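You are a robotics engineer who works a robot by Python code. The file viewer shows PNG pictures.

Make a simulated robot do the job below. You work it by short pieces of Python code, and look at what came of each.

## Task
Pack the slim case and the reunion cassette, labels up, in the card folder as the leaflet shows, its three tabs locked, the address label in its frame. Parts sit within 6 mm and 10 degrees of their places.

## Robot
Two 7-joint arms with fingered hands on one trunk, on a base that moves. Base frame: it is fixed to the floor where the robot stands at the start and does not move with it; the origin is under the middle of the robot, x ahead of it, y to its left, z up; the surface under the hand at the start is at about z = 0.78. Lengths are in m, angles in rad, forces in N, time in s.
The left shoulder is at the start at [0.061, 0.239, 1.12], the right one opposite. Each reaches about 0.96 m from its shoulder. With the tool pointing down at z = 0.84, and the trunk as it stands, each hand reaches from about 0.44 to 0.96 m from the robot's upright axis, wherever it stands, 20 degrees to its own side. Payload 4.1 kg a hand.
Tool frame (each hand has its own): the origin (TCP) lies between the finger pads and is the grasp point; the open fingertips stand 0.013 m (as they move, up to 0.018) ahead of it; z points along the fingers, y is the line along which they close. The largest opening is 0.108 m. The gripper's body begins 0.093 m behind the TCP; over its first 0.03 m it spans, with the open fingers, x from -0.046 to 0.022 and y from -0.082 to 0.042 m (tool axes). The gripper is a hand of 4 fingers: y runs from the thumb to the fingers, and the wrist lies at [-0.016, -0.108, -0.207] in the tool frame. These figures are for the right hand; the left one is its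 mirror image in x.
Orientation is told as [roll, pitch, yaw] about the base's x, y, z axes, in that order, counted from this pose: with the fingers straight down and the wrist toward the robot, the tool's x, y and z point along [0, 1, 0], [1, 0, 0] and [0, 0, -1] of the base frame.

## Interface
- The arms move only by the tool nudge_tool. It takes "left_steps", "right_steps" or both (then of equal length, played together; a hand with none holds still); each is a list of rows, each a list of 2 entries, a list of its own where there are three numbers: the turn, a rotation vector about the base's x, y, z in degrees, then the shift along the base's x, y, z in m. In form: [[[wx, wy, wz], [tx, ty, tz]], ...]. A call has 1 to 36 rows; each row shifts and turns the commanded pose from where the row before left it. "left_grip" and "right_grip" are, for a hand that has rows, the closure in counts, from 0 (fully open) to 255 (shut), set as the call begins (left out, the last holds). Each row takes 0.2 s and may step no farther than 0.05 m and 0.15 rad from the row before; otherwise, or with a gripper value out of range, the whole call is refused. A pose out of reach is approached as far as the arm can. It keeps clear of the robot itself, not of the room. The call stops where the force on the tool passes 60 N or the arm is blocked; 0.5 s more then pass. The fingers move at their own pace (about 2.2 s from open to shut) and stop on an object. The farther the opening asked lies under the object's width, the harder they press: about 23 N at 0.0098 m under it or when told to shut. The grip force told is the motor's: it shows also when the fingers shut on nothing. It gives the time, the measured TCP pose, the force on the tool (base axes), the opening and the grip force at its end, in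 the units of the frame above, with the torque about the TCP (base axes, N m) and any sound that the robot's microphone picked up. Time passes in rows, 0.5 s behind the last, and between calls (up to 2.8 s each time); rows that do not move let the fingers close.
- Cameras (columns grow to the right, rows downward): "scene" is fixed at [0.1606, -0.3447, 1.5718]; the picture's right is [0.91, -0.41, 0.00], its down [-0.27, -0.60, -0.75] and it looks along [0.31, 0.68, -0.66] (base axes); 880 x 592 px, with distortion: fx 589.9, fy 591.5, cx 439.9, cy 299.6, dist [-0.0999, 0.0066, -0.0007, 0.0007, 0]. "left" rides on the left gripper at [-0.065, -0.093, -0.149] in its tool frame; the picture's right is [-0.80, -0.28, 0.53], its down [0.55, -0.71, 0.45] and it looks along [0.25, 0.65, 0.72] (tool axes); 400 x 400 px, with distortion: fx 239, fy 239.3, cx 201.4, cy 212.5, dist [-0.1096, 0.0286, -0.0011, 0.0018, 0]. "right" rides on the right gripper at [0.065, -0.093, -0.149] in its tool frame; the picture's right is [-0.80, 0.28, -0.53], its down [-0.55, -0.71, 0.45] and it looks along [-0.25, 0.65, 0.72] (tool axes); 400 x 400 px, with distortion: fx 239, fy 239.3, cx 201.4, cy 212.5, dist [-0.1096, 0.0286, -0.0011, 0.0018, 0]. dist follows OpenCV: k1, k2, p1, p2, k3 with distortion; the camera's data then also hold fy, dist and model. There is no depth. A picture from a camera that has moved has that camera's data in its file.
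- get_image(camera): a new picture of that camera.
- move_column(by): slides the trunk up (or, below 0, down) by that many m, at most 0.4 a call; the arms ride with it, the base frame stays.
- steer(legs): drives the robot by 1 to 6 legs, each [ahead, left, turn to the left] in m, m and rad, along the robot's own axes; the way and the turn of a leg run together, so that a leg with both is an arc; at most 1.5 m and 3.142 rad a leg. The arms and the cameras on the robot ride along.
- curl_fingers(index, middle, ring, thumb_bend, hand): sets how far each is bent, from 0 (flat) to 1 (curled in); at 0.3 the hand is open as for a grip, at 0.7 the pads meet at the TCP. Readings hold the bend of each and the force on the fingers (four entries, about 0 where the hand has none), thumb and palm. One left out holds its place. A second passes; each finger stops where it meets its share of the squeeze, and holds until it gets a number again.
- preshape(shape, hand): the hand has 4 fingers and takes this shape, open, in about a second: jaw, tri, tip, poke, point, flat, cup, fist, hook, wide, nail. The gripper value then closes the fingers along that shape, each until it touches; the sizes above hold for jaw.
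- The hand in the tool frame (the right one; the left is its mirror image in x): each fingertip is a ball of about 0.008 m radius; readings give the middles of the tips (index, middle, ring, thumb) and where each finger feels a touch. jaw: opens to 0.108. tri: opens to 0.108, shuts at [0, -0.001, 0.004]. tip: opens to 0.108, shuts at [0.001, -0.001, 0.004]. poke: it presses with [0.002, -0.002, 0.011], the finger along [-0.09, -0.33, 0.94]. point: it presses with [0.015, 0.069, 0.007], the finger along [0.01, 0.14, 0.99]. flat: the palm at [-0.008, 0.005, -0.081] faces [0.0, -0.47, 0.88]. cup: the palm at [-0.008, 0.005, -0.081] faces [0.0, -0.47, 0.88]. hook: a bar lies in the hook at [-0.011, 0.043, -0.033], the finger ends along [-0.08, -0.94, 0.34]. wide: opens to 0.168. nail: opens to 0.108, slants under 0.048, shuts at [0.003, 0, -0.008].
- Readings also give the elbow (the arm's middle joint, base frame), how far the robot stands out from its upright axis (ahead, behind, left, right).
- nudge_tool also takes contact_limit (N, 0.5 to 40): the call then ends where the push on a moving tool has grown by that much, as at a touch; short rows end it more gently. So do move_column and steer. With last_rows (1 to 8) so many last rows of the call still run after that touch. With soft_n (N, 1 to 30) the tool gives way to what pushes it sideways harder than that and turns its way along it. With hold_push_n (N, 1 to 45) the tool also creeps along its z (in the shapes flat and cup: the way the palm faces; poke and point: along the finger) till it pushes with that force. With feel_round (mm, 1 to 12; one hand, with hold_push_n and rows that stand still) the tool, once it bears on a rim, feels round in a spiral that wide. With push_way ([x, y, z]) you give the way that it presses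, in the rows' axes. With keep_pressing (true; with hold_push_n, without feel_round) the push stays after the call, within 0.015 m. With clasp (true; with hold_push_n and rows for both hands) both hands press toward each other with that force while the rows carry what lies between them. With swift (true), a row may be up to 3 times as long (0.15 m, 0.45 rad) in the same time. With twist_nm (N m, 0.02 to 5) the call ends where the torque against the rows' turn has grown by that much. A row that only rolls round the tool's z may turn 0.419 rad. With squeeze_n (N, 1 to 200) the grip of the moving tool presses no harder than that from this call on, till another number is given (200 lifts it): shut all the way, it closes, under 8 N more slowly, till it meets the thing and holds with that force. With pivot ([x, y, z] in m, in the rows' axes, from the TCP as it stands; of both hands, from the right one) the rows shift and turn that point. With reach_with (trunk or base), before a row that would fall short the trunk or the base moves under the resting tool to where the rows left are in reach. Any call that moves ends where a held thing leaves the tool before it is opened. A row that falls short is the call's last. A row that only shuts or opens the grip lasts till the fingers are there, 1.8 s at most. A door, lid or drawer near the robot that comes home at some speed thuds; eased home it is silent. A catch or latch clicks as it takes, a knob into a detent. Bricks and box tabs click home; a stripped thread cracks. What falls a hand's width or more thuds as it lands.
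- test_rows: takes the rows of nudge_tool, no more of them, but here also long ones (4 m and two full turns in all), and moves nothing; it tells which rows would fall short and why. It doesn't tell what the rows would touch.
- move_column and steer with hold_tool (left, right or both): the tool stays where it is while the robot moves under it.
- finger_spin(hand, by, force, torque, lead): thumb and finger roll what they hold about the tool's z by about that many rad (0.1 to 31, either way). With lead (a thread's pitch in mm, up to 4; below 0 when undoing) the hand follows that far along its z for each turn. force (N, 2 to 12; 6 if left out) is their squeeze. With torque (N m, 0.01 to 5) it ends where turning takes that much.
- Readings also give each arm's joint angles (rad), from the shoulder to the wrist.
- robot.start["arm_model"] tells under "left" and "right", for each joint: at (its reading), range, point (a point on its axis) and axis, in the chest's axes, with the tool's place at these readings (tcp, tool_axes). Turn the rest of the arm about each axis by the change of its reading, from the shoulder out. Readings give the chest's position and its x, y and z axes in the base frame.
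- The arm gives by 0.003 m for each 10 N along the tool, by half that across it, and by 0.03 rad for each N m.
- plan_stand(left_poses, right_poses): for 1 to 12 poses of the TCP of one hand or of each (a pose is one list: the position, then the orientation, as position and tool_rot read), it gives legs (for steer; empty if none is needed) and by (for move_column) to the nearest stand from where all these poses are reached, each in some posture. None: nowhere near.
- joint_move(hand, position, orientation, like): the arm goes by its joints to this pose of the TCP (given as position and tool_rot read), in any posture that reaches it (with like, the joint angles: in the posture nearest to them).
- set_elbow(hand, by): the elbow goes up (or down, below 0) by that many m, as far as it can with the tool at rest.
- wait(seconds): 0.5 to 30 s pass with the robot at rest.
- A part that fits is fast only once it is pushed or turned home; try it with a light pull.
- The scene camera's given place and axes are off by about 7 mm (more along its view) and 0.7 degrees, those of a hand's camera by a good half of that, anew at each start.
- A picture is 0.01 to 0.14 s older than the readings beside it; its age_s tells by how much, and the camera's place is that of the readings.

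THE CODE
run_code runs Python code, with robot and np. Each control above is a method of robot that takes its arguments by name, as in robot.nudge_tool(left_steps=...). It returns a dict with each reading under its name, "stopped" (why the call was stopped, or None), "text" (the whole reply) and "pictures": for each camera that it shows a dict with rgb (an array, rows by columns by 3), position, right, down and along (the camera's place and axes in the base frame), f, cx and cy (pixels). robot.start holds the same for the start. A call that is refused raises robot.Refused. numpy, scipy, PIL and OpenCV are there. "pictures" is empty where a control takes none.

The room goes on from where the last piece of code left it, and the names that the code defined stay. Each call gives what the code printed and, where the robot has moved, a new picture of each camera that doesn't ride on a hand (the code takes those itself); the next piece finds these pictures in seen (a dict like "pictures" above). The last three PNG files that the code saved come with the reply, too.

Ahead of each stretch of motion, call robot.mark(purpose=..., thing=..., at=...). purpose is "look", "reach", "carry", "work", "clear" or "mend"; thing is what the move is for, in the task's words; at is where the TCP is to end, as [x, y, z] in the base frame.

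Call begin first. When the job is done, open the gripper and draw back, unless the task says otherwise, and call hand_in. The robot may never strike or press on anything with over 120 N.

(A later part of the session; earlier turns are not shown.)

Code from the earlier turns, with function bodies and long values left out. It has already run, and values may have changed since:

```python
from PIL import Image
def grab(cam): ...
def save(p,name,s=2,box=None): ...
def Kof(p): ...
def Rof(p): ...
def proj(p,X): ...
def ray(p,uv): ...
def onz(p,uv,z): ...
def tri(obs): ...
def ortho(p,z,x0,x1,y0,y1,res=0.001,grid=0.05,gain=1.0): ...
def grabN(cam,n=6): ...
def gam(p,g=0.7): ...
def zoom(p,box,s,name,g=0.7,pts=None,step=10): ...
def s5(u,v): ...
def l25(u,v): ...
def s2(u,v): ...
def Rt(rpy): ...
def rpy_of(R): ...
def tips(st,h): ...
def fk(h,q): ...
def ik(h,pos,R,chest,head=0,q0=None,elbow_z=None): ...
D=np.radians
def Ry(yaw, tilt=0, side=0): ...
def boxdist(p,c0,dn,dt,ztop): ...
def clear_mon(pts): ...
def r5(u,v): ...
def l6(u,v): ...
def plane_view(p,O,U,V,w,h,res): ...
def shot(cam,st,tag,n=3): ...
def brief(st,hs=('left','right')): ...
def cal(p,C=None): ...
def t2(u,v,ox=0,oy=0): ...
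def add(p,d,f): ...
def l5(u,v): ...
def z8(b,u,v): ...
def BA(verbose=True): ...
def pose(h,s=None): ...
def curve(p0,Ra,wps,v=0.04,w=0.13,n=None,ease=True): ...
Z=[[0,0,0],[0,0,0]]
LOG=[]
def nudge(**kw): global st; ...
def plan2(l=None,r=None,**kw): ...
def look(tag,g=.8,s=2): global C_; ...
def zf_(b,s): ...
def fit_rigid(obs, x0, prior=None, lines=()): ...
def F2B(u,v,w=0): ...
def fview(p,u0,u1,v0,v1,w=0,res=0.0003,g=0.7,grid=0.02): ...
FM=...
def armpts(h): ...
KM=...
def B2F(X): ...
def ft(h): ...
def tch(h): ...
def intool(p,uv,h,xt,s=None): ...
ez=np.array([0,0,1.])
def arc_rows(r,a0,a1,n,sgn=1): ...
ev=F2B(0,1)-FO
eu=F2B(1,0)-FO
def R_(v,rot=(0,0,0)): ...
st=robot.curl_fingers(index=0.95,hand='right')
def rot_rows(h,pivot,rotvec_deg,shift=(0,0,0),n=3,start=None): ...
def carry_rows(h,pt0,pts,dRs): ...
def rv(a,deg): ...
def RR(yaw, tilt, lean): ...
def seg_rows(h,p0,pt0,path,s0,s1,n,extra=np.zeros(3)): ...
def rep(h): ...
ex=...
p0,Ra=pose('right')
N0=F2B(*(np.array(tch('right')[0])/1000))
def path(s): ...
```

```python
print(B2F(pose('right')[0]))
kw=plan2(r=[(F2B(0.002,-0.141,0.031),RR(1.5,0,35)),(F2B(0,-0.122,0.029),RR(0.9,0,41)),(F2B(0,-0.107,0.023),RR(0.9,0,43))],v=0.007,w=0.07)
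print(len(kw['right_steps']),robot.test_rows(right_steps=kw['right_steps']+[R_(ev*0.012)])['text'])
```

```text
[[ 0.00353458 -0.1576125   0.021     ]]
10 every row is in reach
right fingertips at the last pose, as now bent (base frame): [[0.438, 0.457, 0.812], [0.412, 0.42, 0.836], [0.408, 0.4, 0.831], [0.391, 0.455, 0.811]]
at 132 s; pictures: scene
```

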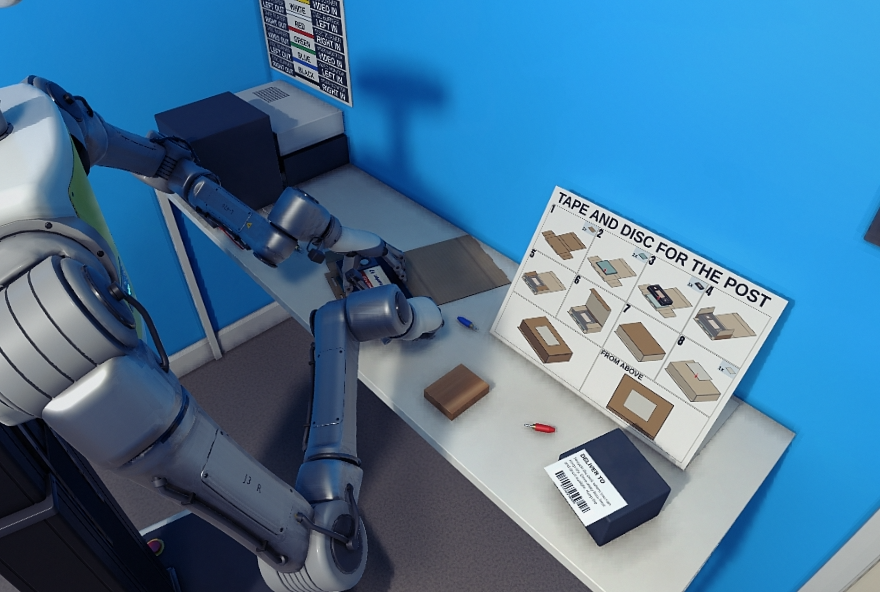

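```python
robot.mark(purpose='work',thing='right side wall of the card folder',at=F2B(0,-0.107,0.023).tolist())
nudge(right_steps=kw['right_steps']+[Z]*2); F=rep('right'); brief(st); print(B2F(pose('right')[0])); look('c9')
```

```text
134.9 None [43.1 -0.6  0.6] F [ 1.31 -5.83  8.52] ff [11.8, 0.0, 0.0, 0.1, 0.0, 0.0] 
   tips [23.8, -113.1, 34.9] [-22.3, -114.6, 33.8] touch [[20.6, -105.8, 30.6], None, None, None]
t 134.9 stopped None base [-0.1023, 0.3038, 0.124] chest [-0.1034, 0.3036, 1.2493]
  left [0.4101, 0.5456, 0.8027] [-1.7 -4.1  0.3] F [-1.1, 2.7, 22.2] M [0.04, -0.13, 0.02] w 0.1075 ff [13.0, 5.2, 2.2, 0.0, 23.6, 0.1] elb [0.0768, 0.8311, 1.0261] q [0.469, 0.874, -1.14, 2.094, 0.082, -1.159, 1.318]
  right [0.4156, 0.4468, 0.8104] [43.1 -0.6  0.6] F [-0.4, -6.2, 9.9] M [0.09, -0.2, -0.12] w 0.0312 ff [11.8, 0.0, 0.0, 0.1, 0.0, 0.0] elb [0.1037, 0.0299, 0.8822] q [0.209, 0.223, -0.883, 1.848, -0.087, -0.906, 1.468]
[[ 0.00158814 -0.10887657  0.0274    ]]
at 135 s; pictures: scene, hands.png
```

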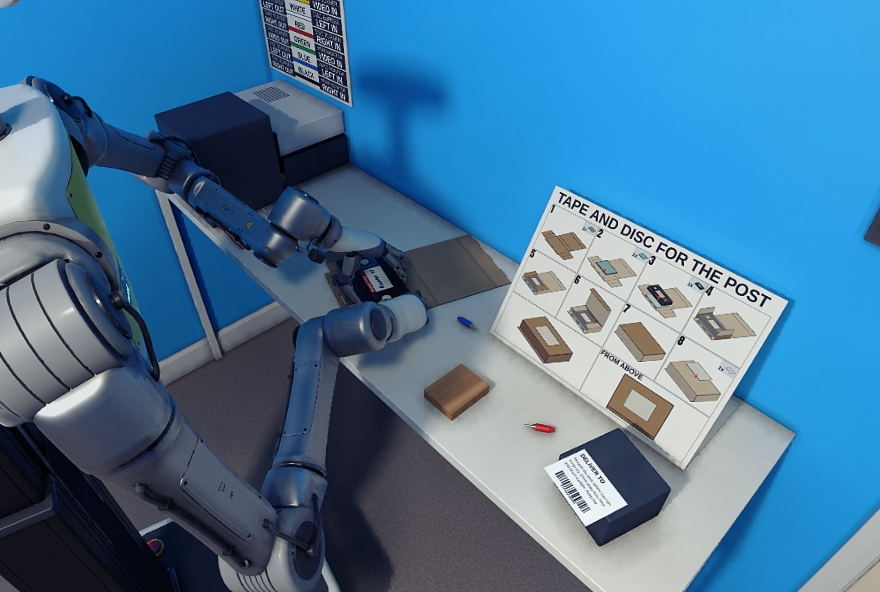

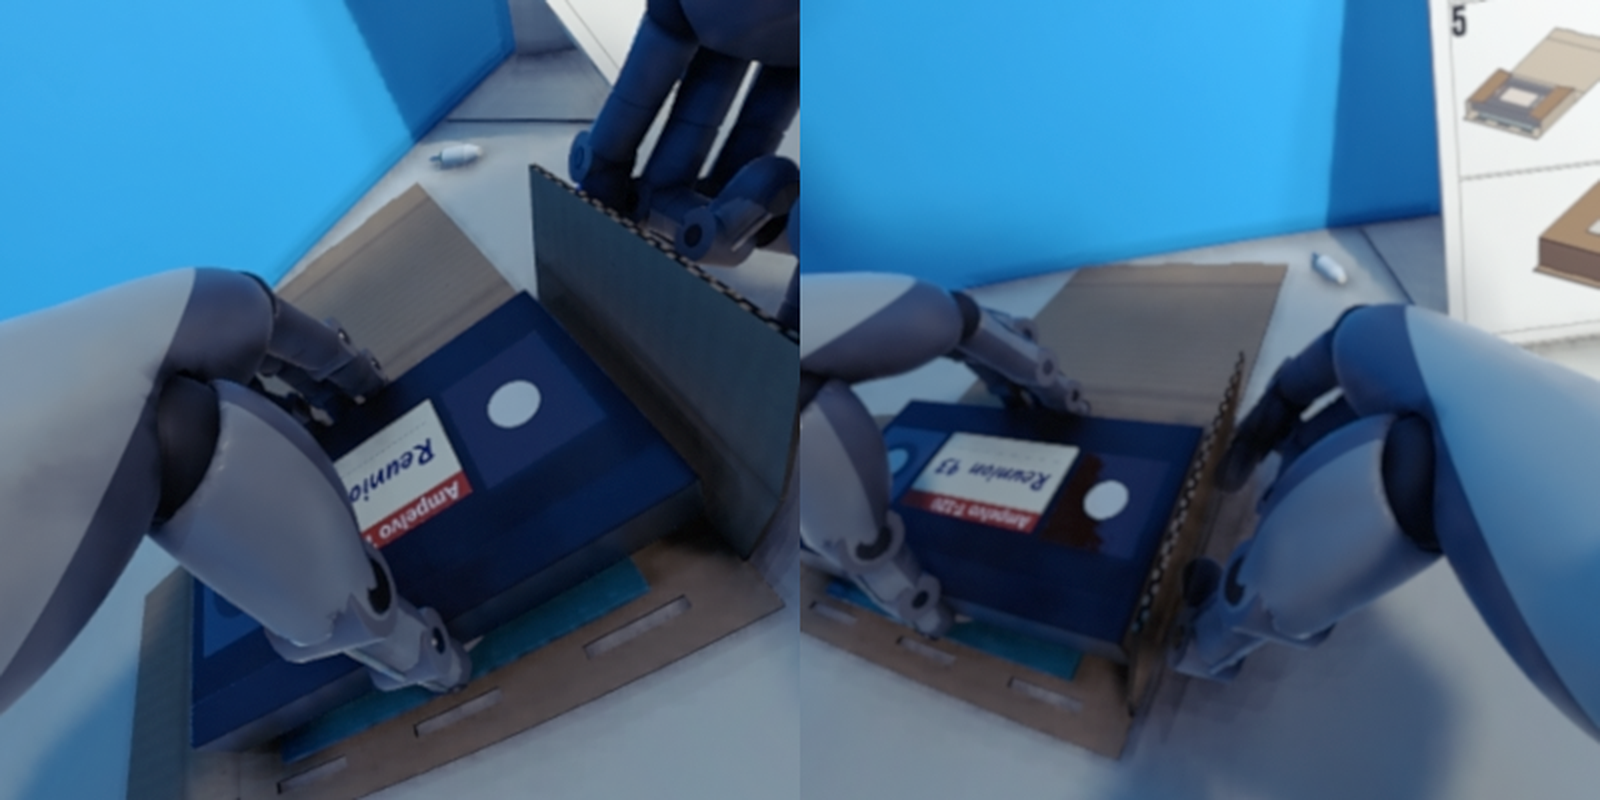

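```python
robot.mark(purpose='work',thing='right side wall of the card folder',at=F2B(0,-0.097,0.028).tolist())
nudge(right_steps=[R_(ev*0.002+ez*0.0015),R_(ev*0.003+ez*0.0015),R_(ev*0.002+ez*0.0005)]+[Z]*2); F=rep('right')
nudge(right_steps=[R_(ev*0.0015)]*6+[Z]*2,contact_limit=4); F=rep('right'); brief(st); print(B2F(pose('right')[0])); look('c10')
```

```text
136.4 None [43.1 -0.5  0.9] F [-2.42 -4.14  8.08] ff [8.6, 0.0, 0.1, 0.2, 0.0, 0.0] 
   tips [22.0, -105.5, 36.0] [-23.5, -106.7, 36.1] touch [[20.4, -97.2, 32.4], None, None, None]
137.6 stopped in row 3 (right hand): the force on the tool changed by as much as was asked; the commanded pose now lies on the row's line, as far along as the tool got [43.2 -0.8  0.5] F [-2.6 -4.6  4. ] ff [6.6, 0.1, 0.0, 0.0, 0.0, 0.0] 
   tips [24.7, -104.4, 37.7] [-24.4, -106.5, 38.6] touch [[23.9, -96.9, 35.0], None, None, None]
t 137.6 stopped stopped in row 3 (right hand): the force on the tool changed by as much as was asked; the commanded pose now lies on the row's line, as far along as the tool got base [-0.1023, 0.3038, 0.124] chest [-0.1032, 0.304, 1.2491]
  left [0.4103, 0.5459, 0.8027] [-1.7 -4.   0.3] F [-0.9, 2.8, 22.4] M [-0.01, -0.14, -0.04] w 0.1075 ff [12.9, 5.3, 2.4, 0.0, 24.2, 0.1] elb [0.0754, 0.8314, 1.0249] q [0.471, 0.874, -1.14, 2.094, 0.084, -1.159, 1.318]
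  right [0.4134, 0.4549, 0.8152] [43.2 -0.8  0.5] F [-2.6, -4.6, 4.0] M [0.02, -0.1, -0.09] w 0.0324 ff [6.6, 0.1, 0.0, 0.0, 0.0, 0.0] elb [0.1017, 0.0398, 0.8826] q [0.211, 0.202, -0.885, 1.845, -0.103, -0.92, 1.471]
[[-0.00048631 -0.10074351  0.0322    ]]
at 138 s; pictures: scene, hands.png
```

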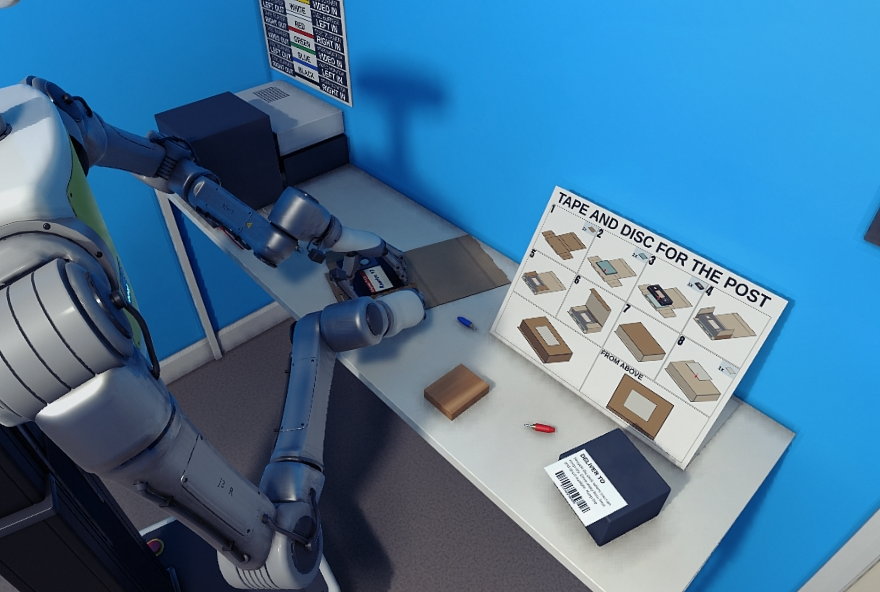

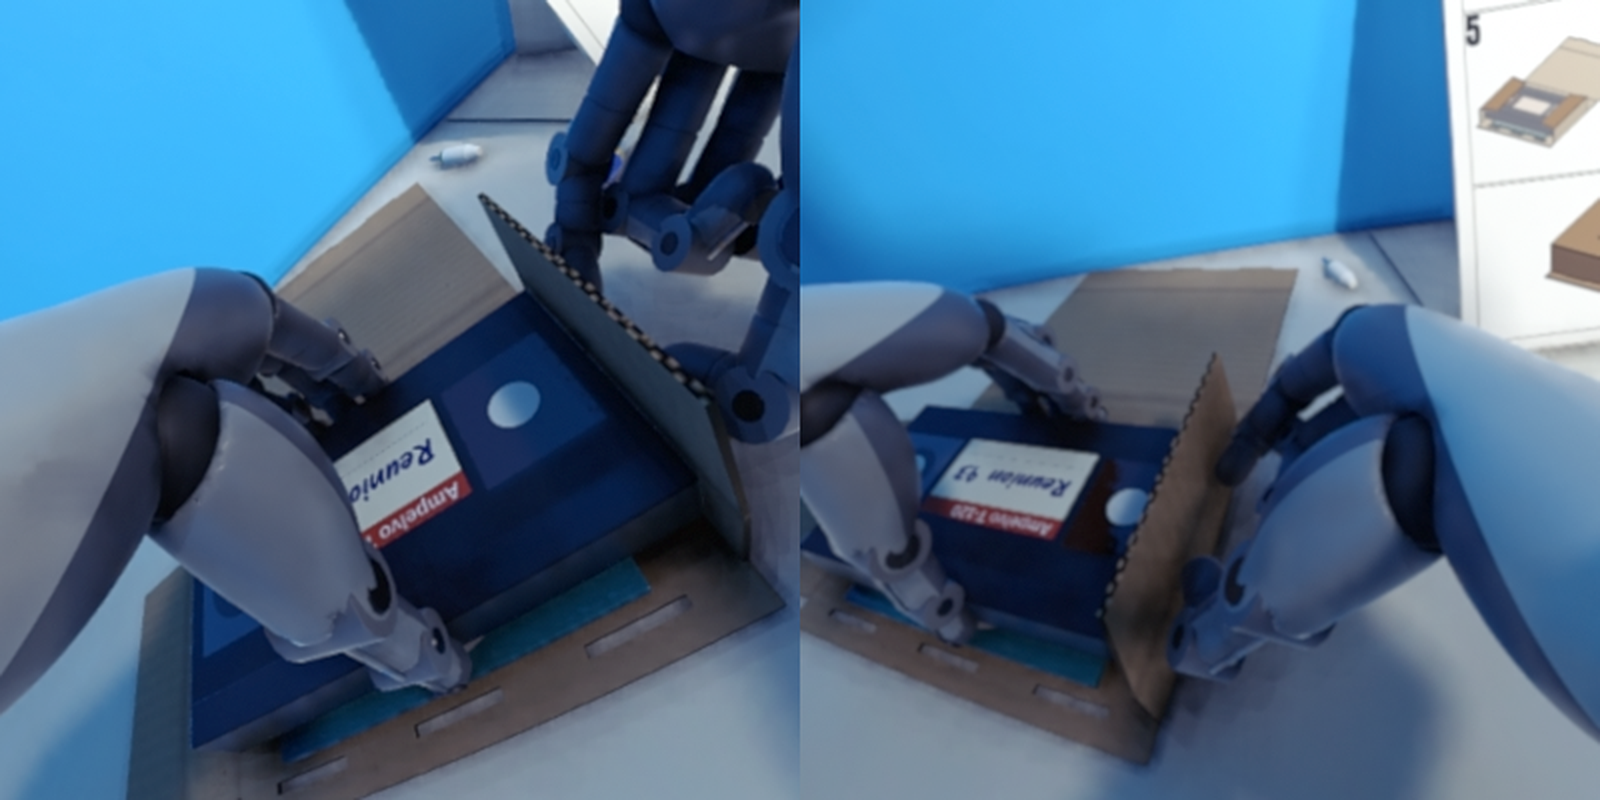

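```python
a=zoom(C_['left']['rgb'],(220,80,400,300),5,None,g=0.5); b=zoom(C_['right']['rgb'],(110,160,250,380),5,None,g=0.5)
Image.fromarray(np.hstack([a,b])).save('a.png')
```

```text
at 138 s; pictures: a.png
```

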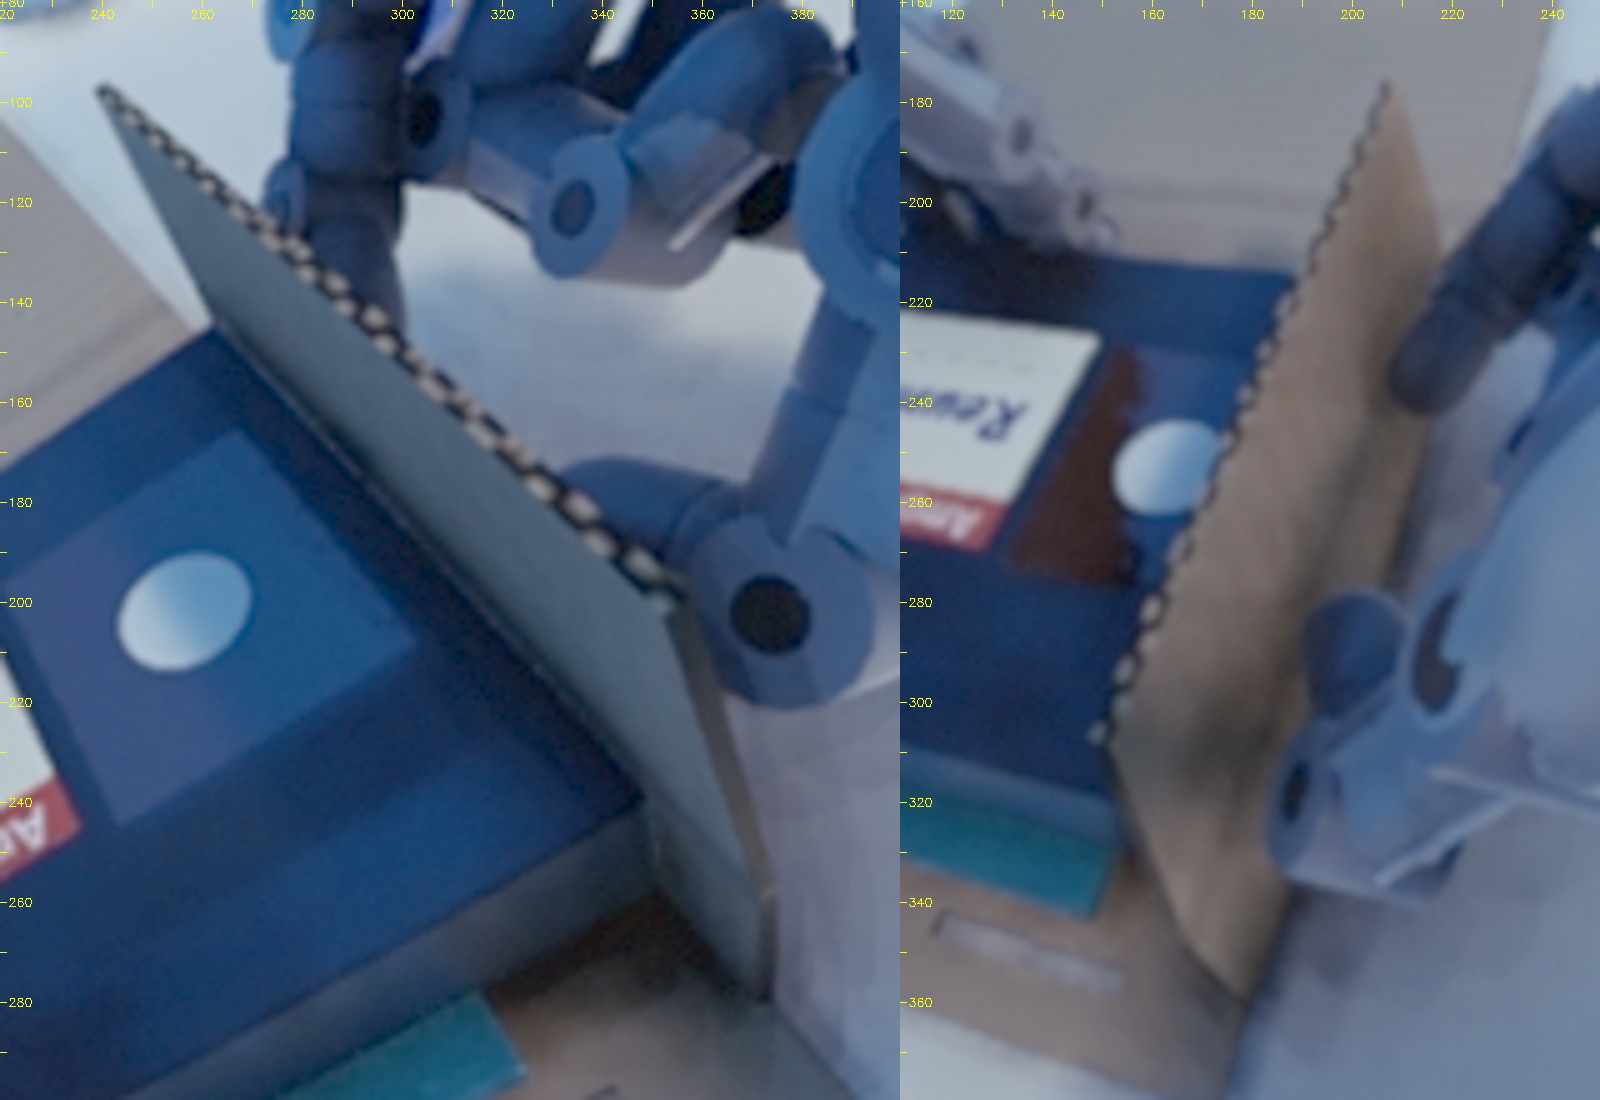

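```python
L_,R__=cal(C_['left']),cal(C_['right'])
for nm,a,b in [('flap far',(240,97.5),(207.5,176.5)),('flap near',(354,201),(150.5,308)),('crease near',(373,258),(167,345)),('hinge near',(372,280),(179,360))]:
    X,e=tri([(L_,np.array(a)),(R__,np.array(b))]); print(nm,(B2F(X)[0]*1000).round(1),e)
print('cass corner',B2F(onz(L_,[(348.5,239.5),(263,144.5)],0.812))*1000)
```

```text
flap far [ 58.2 -94.5  71.2] [array([-0.2, -0.2]), array([0.1, 0.2])]
flap near [-54.9 -94.3  71.5] [array([0., 0.]), array([ 0., -0.])]
crease near [-62.5 -95.3  31.9] [array([-1.3, -1.2]), array([-0.1,  1.3])]
hinge near [-62.7 -95.3  -2.4] [array([-0.4, -0.4]), array([-0. ,  0.4])]
cass corner [[-48.42232584 -93.14639054  29.        ]
 [ 52.59192434 -93.09540719  29.        ]]
at 138 s; pictures: none, as the robot has not moved
```

```python
for kw,s in LOG:
    if 'left_steps' in kw and 60<s['t']<66: print(s['t'],np.round([r[1] for r in kw['left_steps']],4).tolist(),s['left_position'],s['left_contact_force'])
def RL(yaw,tilt,lean): return rv(eu,-lean).as_matrix()@Ry(yaw,tilt)
ch=np.array(st['chest position'])
for v,w,yaw,tilt,lean in [(0.18,0,7,-1,0),(0.175,0.01,9,19,12),(0.168,0.012,6,19,26),(0.158,0.02,0,2,30),(0.125,0.03,1,0,41),(0.10,0.03,1,0,43)]:
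    for ez_ in [0.95,1.02,1.08]:
        q,e1,e2,pts=ik('left',F2B(0,v,w),RL(yaw,tilt,lean),ch,0.124,q0=st['left_joint angles'],elbow_z=ez_)
        print(v,tilt,lean,ez_,q.round(2),round(e1,4),round(e2,3),pts[3].round(2),pts[5].round(2),round(clear_mon(pts),3))
```

```text
60.8 [[0, 0, 0], [0, 0, 0], [0, 0, 0]] [0.4073, 0.5405, 0.8084] [-0.1, 1.9, 6.3]
64.6 [[0.0, 0.0, 0.004], [0.0, 0.0, 0.004], [-0.0, 0.003, 0.0], [-0.0, 0.003, 0.0], [-0.0, -0.0, -0.003], [-0.0, -0.0, -0.003]] [0.4075, 0.5464, 0.8096] [-0.9, -0.1, -0.3]
65.9 [[0, 0, 0], [0, 0, 0], [0, 0, 0], [0, 0, 0]] [0.409, 0.546, 0.8086] [-1.1, 0.4, 11.0]
0.18 -1 0 0.95 [ 0.07  0.69 -0.35  1.92  0.34 -1.12  0.57] 0.0 0.0 [-0.04  0.79  0.95] [0.3  0.74 0.99] 0.178
0.18 -1 0 1.02 [ 0.17  0.94 -0.64  1.92  0.34 -0.97  0.9 ] 0.0 0.0 [-0.02  0.85  1.02] [0.3  0.74 0.99] 0.14
0.18 -1 0 1.08 [ 0.31  1.11 -0.92  1.92  0.29 -0.85  1.17] 0.0 0.0 [0.   0.89 1.08] [0.3  0.74 0.99] 0.124
0.175 19 12 0.95 [ 0.26  0.6  -0.16  1.74  0.75 -1.52  0.39] 0.0 0.0 [0.04 0.77 0.95] [0.37 0.79 1.02] 0.167
0.175 19 12 1.02 [ 0.31  0.88 -0.47  1.77  0.94 -1.27  0.61] 0.0 0.0 [0.03 0.84 1.02] [0.37 0.79 1.02] 0.117
0.175 19 12 1.08 [ 0.43  1.05 -0.74  1.79  1.04 -1.07  0.74] 0.0 0.0 [0.05 0.88 1.08] [0.37 0.79 1.02] 0.109
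0.168 19 26 0.95 [ 0.26  0.59 -0.04  1.64  1.01 -1.5   0.25] 0.0 0.0 [0.04 0.77 0.95] [0.37 0.84 1.  ] 0.148
0.168 19 26 1.02 [ 0.3   0.88 -0.38  1.66  1.24 -1.2   0.4 ] 0.0 0.0 [0.03 0.84 1.02] [0.37 0.84 1.  ] 0.102
0.168 19 26 1.08 [ 0.41  1.06 -0.66  1.68  1.39 -0.97  0.46] 0.0 0.0 [0.04 0.88 1.08] [0.37 0.84 1.  ] 0.094
0.158 2 30 0.95 [ 0.08  0.66 -0.07  1.8   1.09 -1.11  0.22] 0.0 0.0 [-0.03  0.79  0.95] [0.31 0.83 0.98] 0.128
0.158 2 30 1.02 [ 0.12  0.93 -0.36  1.82  1.2  -0.81  0.37] 0.0 0.0 [-0.03  0.85  1.02] [0.31 0.83 0.98] 0.1
0.158 2 30 1.08 [ 0.23  1.12 -0.63  1.83  1.26 -0.57  0.49] 0.0 0.0 [-0.02  0.89  1.08] [0.31 0.83 0.98] 0.086
0.125 0 41 0.95 [ 0.06  0.67 -0.08  1.81  1.24 -1.01  0.26] 0.0 0.0 [-0.04  0.79  0.95] [0.3  0.83 0.96] 0.13
0.125 0 41 1.02 [ 0.11  0.94 -0.37  1.82  1.38 -0.7   0.37] 0.0 0.0 [-0.04  0.85  1.02] [0.3  0.83 0.96] 0.102
0.125 0 41 1.08 [ 0.23  1.12 -0.65  1.83  1.47 -0.46  0.43] 0.0 0.0 [-0.02  0.89  1.08] [0.3  0.83 0.96] 0.086
0.1 0 43 0.95 [ 0.06  0.67 -0.13  1.84  1.24 -0.96  0.32] 0.0 0.0 [-0.04  0.79  0.95] [0.3  0.81 0.95] 0.142
0.1 0 43 1.02 [ 0.12  0.94 -0.43  1.85  1.35 -0.64  0.43] 0.0 0.0 [-0.03  0.85  1.02] [0.3  0.81 0.95] 0.112
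0.1 0 43 1.08 [ 0.25  1.12 -0.72  1.86  1.42 -0.4   0.51] 0.0 0.0 [-0.01  0.89  1.08] [0.3  0.81 0.95] 0.093
at 138 s; pictures: none, as the robot has not moved
```

```python
Rr=RR(0.9,0,43)
tg=F2B(0.001,-0.1025,0.0045)
robot.mark(purpose='reach',thing='card folder (backstop at the foot of the right wall)',at=tg.tolist())
nudge(**plan2(r=[(F2B(0,-0.109,0.029),Rr),(F2B(0.001,-0.107,0.015),Rr),(tg,Rr)],v=0.007,w=0.07)); F=rep('right'); print(B2F(pose('right')[0])); look('c11')
a=zoom(C_['left']['rgb'],(220,60,400,300),4.5,None,g=0.5); b=zoom(C_['right']['rgb'],(110,100,290,340),4.5,None,g=0.5)
Image.fromarray(np.hstack([a,b])).save('a.png')
```

```text
139.3 None [42.9  0.4  0.7] F [ 0.6 -5.5  0.5] ff [4.4, 0.1, 0.0, 0.1, 1.2, 0.1] 
   tips [18.4, -107.9, 8.8] [-15.9, -109.1, 9.9] touch [[15.7, -100.3, 6.4], None, None, [-11.3, -99.3, 6.9]]
[[ 0.00097948 -0.10296645  0.0016    ]]
at 139 s; pictures: scene, hands.png, a.png
```

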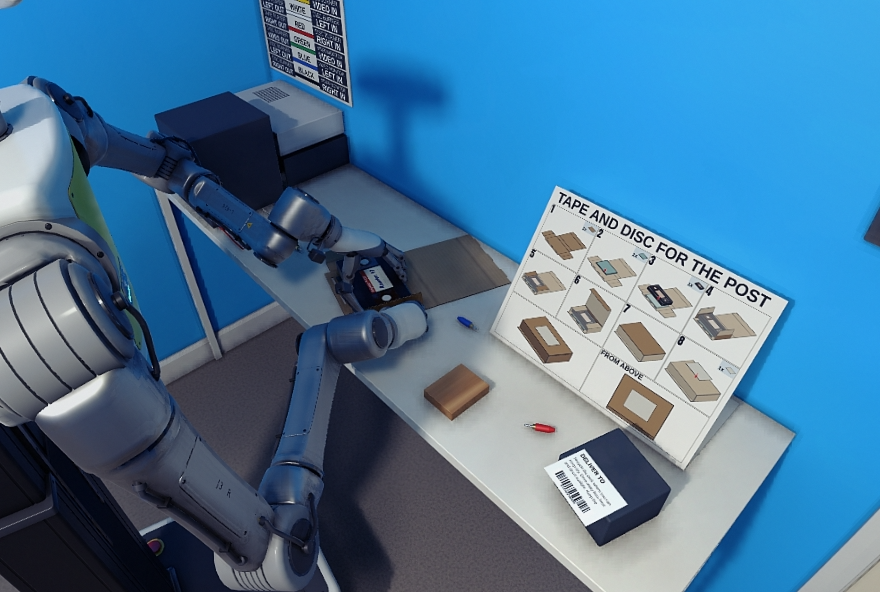

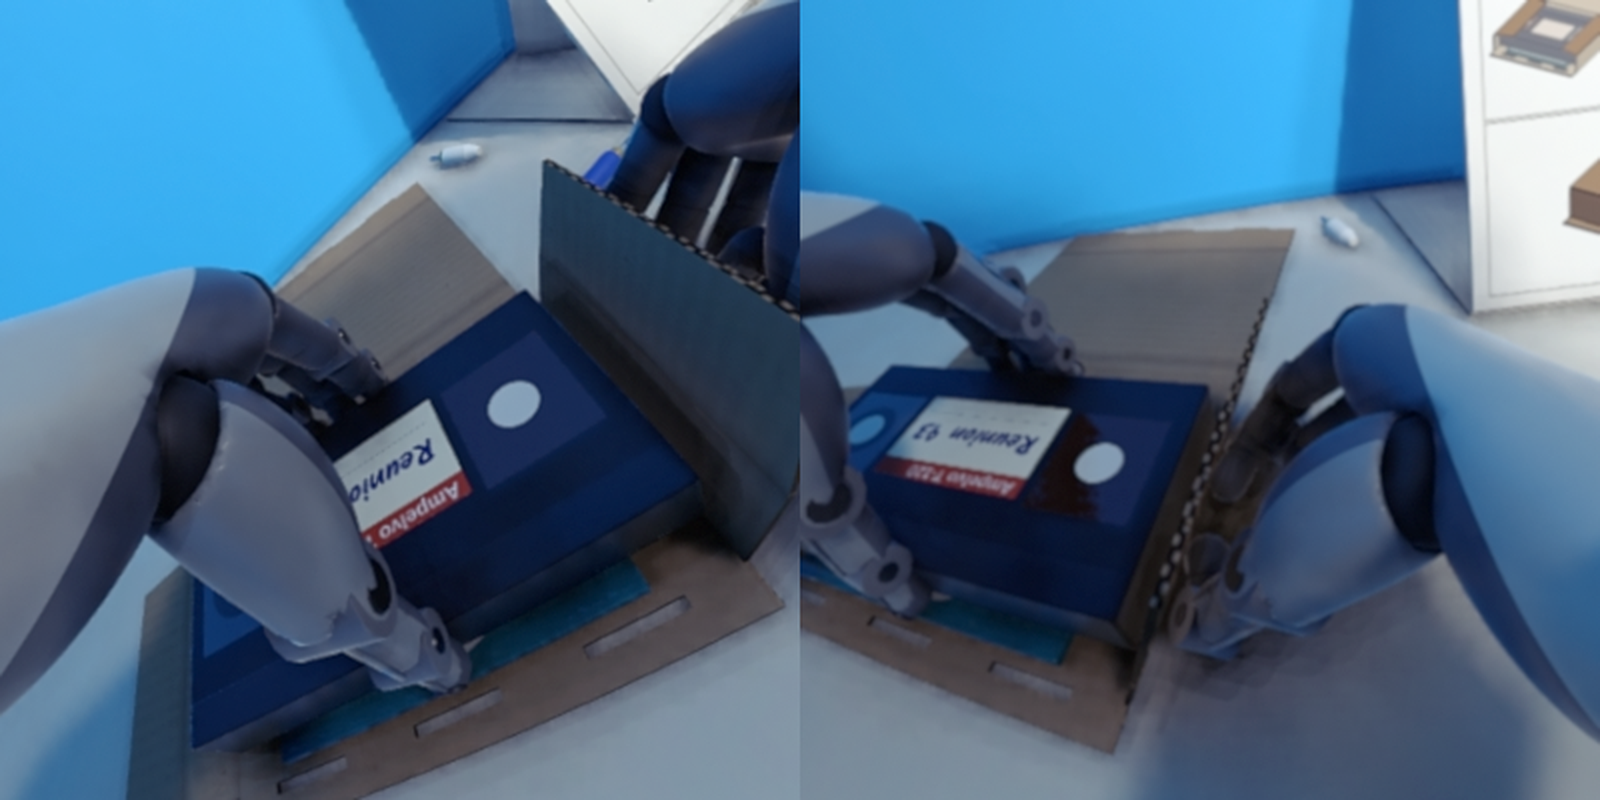

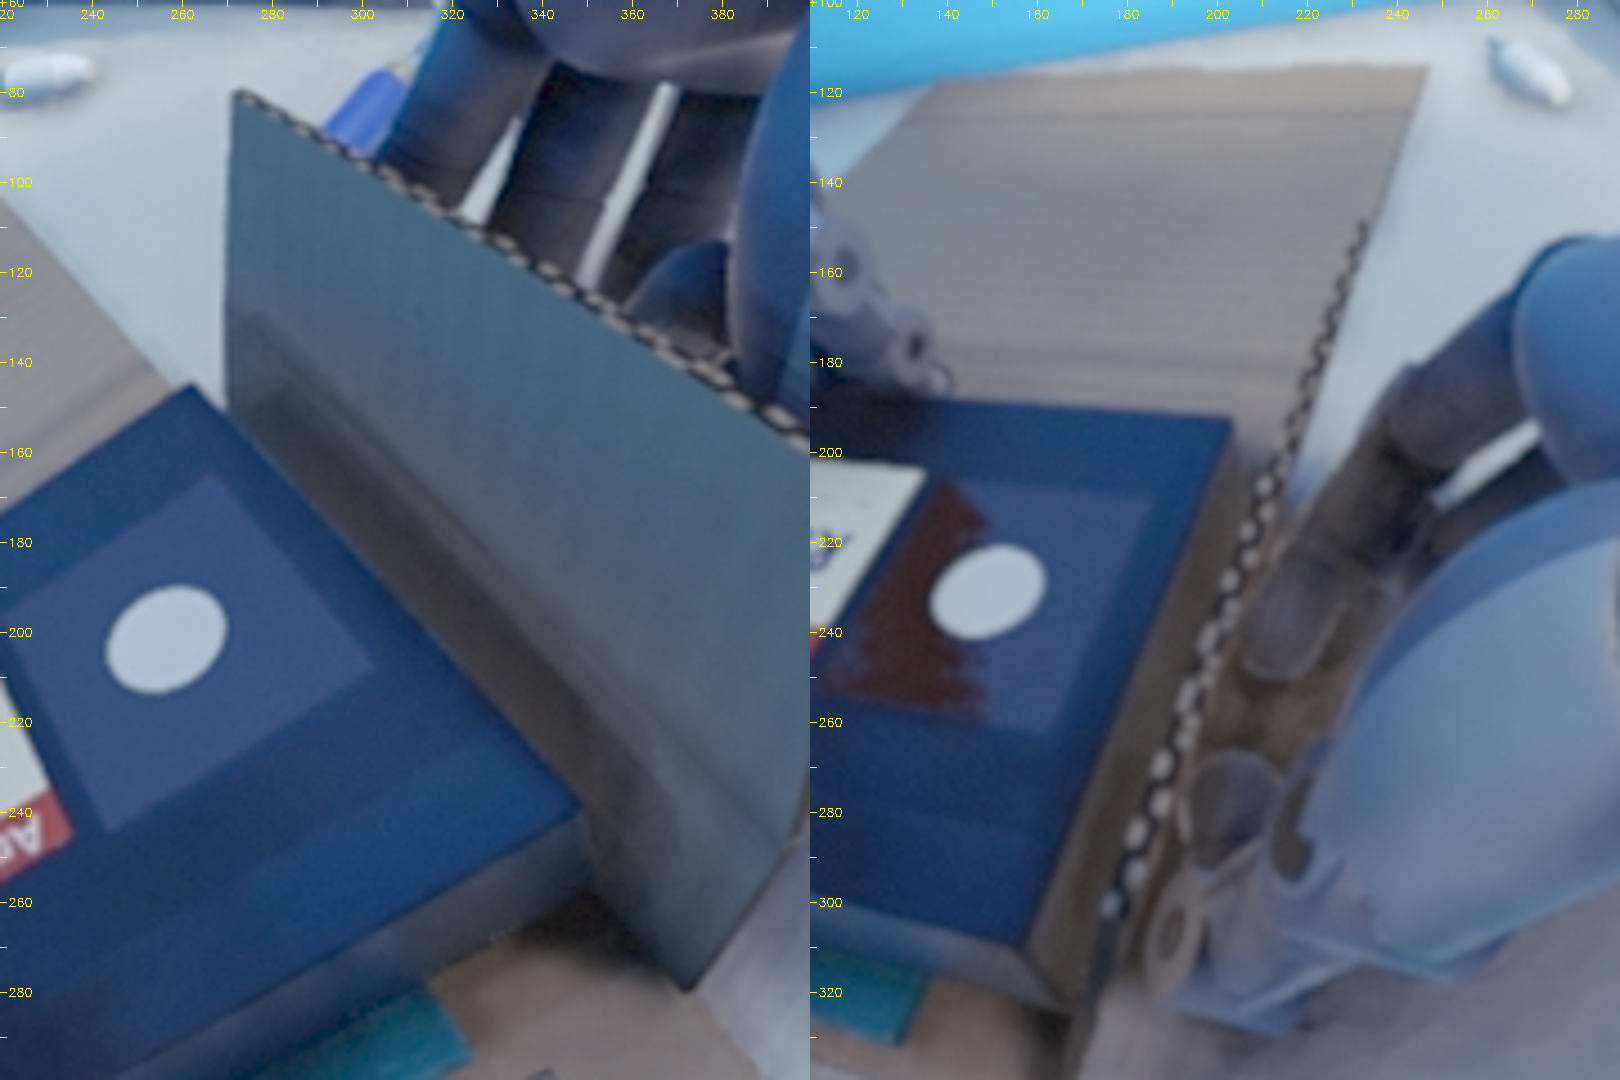

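```python
L_,R__=cal(C_['left']),cal(C_['right'])
X,e=tri([(L_,np.array((272.5,80))),(R__,np.array((233,149.5)))]); f=B2F(X)[0]*1000; print(f.round(1),e,np.degrees(np.arctan2(f[2]+2,-95.3-f[1])))
brief(st); print(st['right_bend'],st['right_fingertips'],st['right_finger_force'])
for kw,s in LOG[-5:]: print(s['t'],s['right_grip_width'],s['right_bend'],s['right_finger_force'])
```

```text
[  58.2 -120.1   67. ] [array([0.2, 0.3]), array([-0. , -0.4])] 70.25050227353928
t 139.3 stopped None base [-0.1023, 0.3038, 0.124] chest [-0.1021, 0.3038, 1.2492]
  left [0.4103, 0.5456, 0.8026] [-1.7 -4.   0.3] F [-0.5, 3.7, 20.4] M [0.02, -0.13, 0.0] w 0.1075 ff [13.2, 5.4, 2.5, 0.1, 24.3, 0.0] elb [0.0753, 0.8319, 1.0262] q [0.469, 0.874, -1.14, 2.098, 0.082, -1.162, 1.318]
  right [0.4149, 0.4527, 0.7846] [42.9  0.4  0.7] F [0.6, -5.5, 0.5] M [0.05, 0.0, -0.08] w 0.0242 ff [4.4, 0.1, 0.0, 0.1, 1.2, 0.1] elb [0.0982, 0.037, 0.8803] q [0.197, 0.197, -0.881, 1.772, -0.096, -0.852, 1.461]
[0.71, 0.97, 0.98, 0.31] [[0.0014, 0.0174, -0.0087], [-0.0091, -0.0038, -0.0572], [-0.0269, -0.0072, -0.0653], [0.0011, -0.0169, -0.0102]] 2.4
132.0 0.0317 [0.67, 0.93, 0.95, 0.3] 0.1
134.9 0.0312 [0.69, 0.93, 0.95, 0.3] 0.0
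136.4 0.0308 [0.68, 0.93, 0.95, 0.3] 0.0
137.6 0.0324 [0.63, 0.93, 0.95, 0.3] 0.0
139.3 0.0242 [0.71, 0.97, 0.98, 0.31] 2.4
at 139 s; pictures: none, as the robot has not moved
```

```python
robot.mark(purpose='reach',thing='card folder (backstop at the foot of the right wall)',at=F2B(0.001,-0.105,0.003).tolist())
nudge(right_steps=[R_(-ev*0.0028+ez*0.0005),Z],right_grip=170); F=rep('right')
robot.mark(purpose='clear',thing='reunion cassette',at=F2B(0,0.03,0.075).tolist())
nudge(left_steps=[Z]*4,hold_push_n=1.5,push_way=[0,0,-1]); brief(st,['left'])
nudge(left_steps=[Z]*2,left_grip=55); brief(st,['left']); print(ft('left'))
look('c12')
```

```text
140.2 None [43.   0.2  0.9] F [-0.6 -1.6 -2.1] ff [1.6, 0.0, 0.1, 0.1, 0.1, 0.0] 
   tips [26.7, -109.1, 8.1] [-24.7, -111.3, 7.8] touch [[26.6, -103.5, 11.1], None, None, [-23.9, -104.2, 11.3]]
t 141.5 stopped None base [-0.1023, 0.3038, 0.124] chest [-0.1004, 0.3047, 1.2481]
  left [0.4071, 0.5456, 0.804] [-2.1 -3.7  0.4] F [0.0, 0.2, 0.2] M [-0.06, -0.15, 0.01] w 0.1072 ff [12.7, 5.6, 2.8, 0.1, 21.2, 0.1] elb [0.0742, 0.8325, 1.023] q [0.469, 0.878, -1.138, 2.112, 0.093, -1.173, 1.316]
t 143.7 stopped None base [-0.1023, 0.3038, 0.124] chest [-0.1004, 0.3046, 1.2482]
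  left [0.4089, 0.5458, 0.8027] [-1.8 -3.2  0.2] F [-1.0, -0.4, 0.5] M [0.04, -0.01, 0.0] w 0.1314 ff [0.0, 0.0, 0.1, 0.0, 0.0, 0.0] elb [0.0739, 0.8327, 1.0252] q [0.471, 0.876, -1.138, 2.108, 0.098, -1.175, 1.314]
[[69.9, -18.8, 27.6], [69.6, -1.1, 26.8], [70.8, 17.8, 30.3], [-76.6, 0.1, 19.9]]
at 144 s; pictures: scene, hands.png
```

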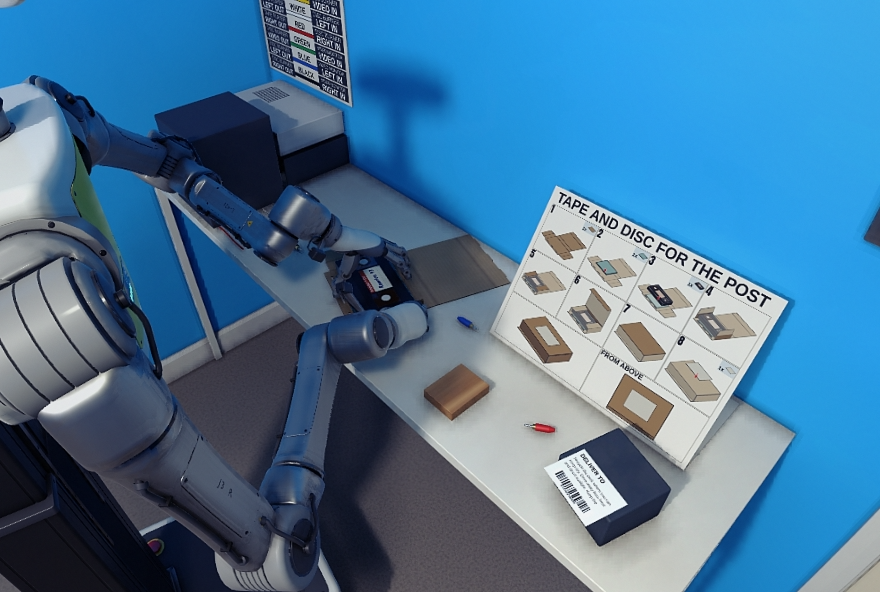

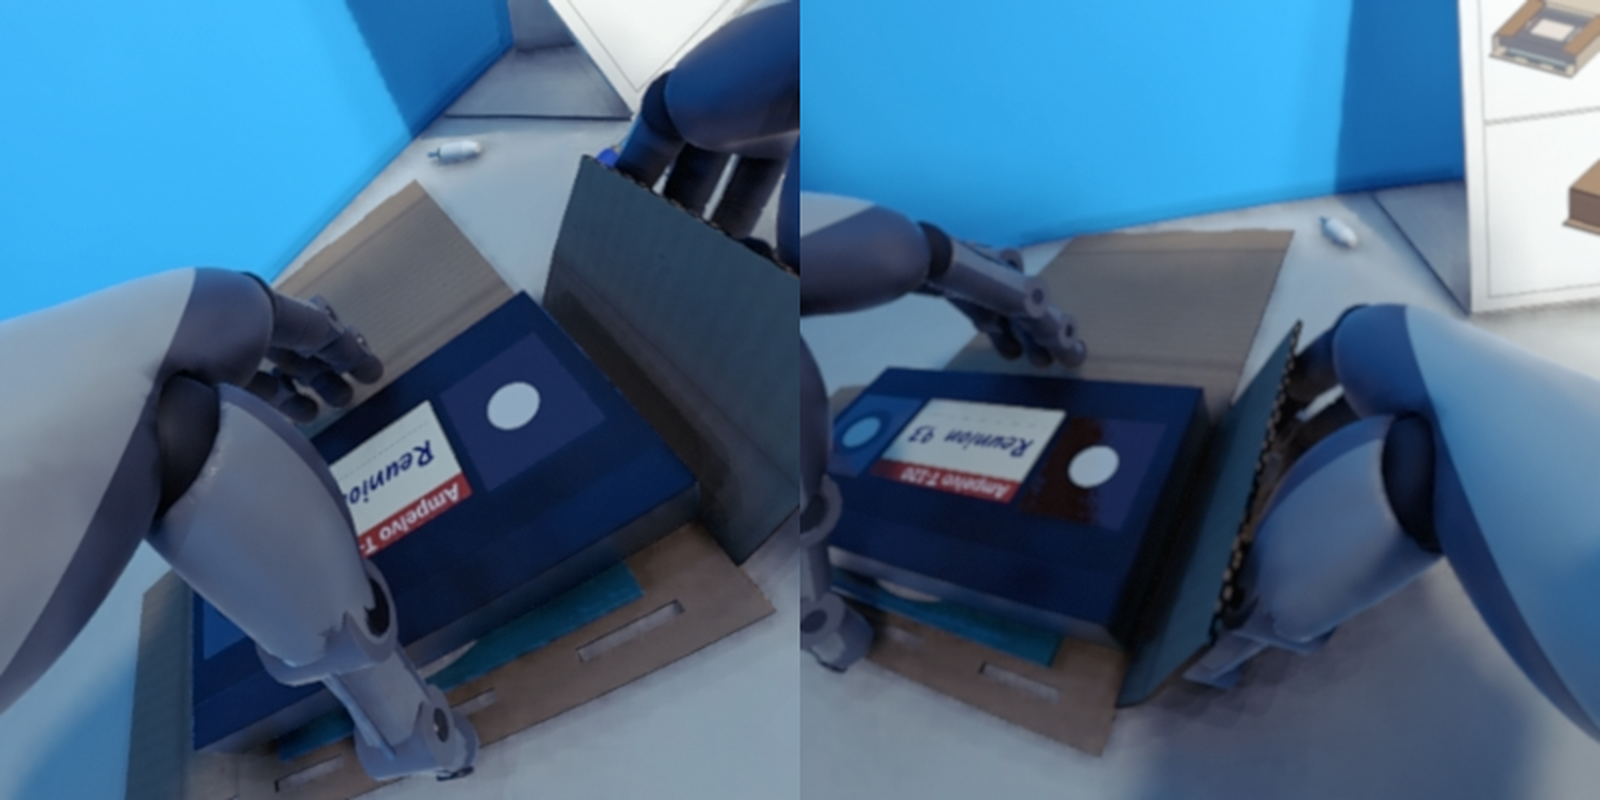

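```python
L_,R__=cal(C_['left']),cal(C_['right'])
brief(st,['right']); print(tch('right'))
X,e=tri([(L_,np.array((292.5,78))),(R__,np.array((249.5,160)))]); f=B2F(X)[0]*1000; print(f.round(1),e,np.degrees(np.arctan2(f[2]+2,-95.3-f[1])))
a=zoom(C_['left']['rgb'],(60,60,400,400),3,None,g=0.5); b=zoom(C_['right']['rgb'],(0,60,290,400),3,None,g=0.5)
Image.fromarray(np.hstack([a,b])).save('a.png')
print(FM); print(KM)
```

```text
t 143.7 stopped None base [-0.1023, 0.3038, 0.124] chest [-0.1004, 0.3046, 1.2482]
  right [0.4161, 0.451, 0.7846] [42.9  0.3  0.8] F [-0.2, -0.4, -0.5] M [-0.02, 0.03, -0.02] w 0.0361 ff [1.1, 0.0, 0.1, 0.0, 0.0, 0.0] elb [0.0975, 0.0379, 0.8804] q [0.195, 0.202, -0.88, 1.78, -0.093, -0.853, 1.457]
[[27.3, -104.7, 11.0], None, None, None]
[  56.5 -132.8   60.5] [array([-0., -0.]), array([0., 0.])] 59.001497882977546
{'frL': (-0.0785, 0.097, 0), 'frR': (-0.0785, -0.097, 0), 'backL': (0.0645, 0.097, 0), 'backR': (0.0645, -0.097, 0), 'fLb': (0.0565, 0.171, 0), 'fRb': (0.0565, -0.171, 0), 'fLf': (-0.0565, 0.171, 0), 'fRf': (-0.0565, -0.171, 0), 'wLf': (-0.0645, 0.097, 0), 'wRf': (-0.0645, -0.097, 0), 'lidL': (0.2713, 0.097, 0), 'lidR': (0.2713, -0.097, 0), 'sL1': (-0.0665, 0.078, 0), 'sL2': (-0.0665, 0.046, 0), 'sM1': (-0.0665, 0.016, 0), 'sM2': (-0.0665, -0.016, 0), 'sR1': (-0.0665, -0.046, 0), 'sR2': (-0.0665, -0.078, 0)}
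{'BR': (0.051, -0.093, 0), 'FR': (-0.051, -0.093, 0), 'FL': (-0.051, 0.093, 0), 'BL': (0.051, 0.093, 0), 'FRb': (-0.051, -0.093, -0.025), 'BRb': (0.051, -0.093, -0.025), 'hubR': (0.0032, -0.064, 0), 'hubL': (0.0032, 0.064, 0)}
at 144 s; pictures: a.png
```

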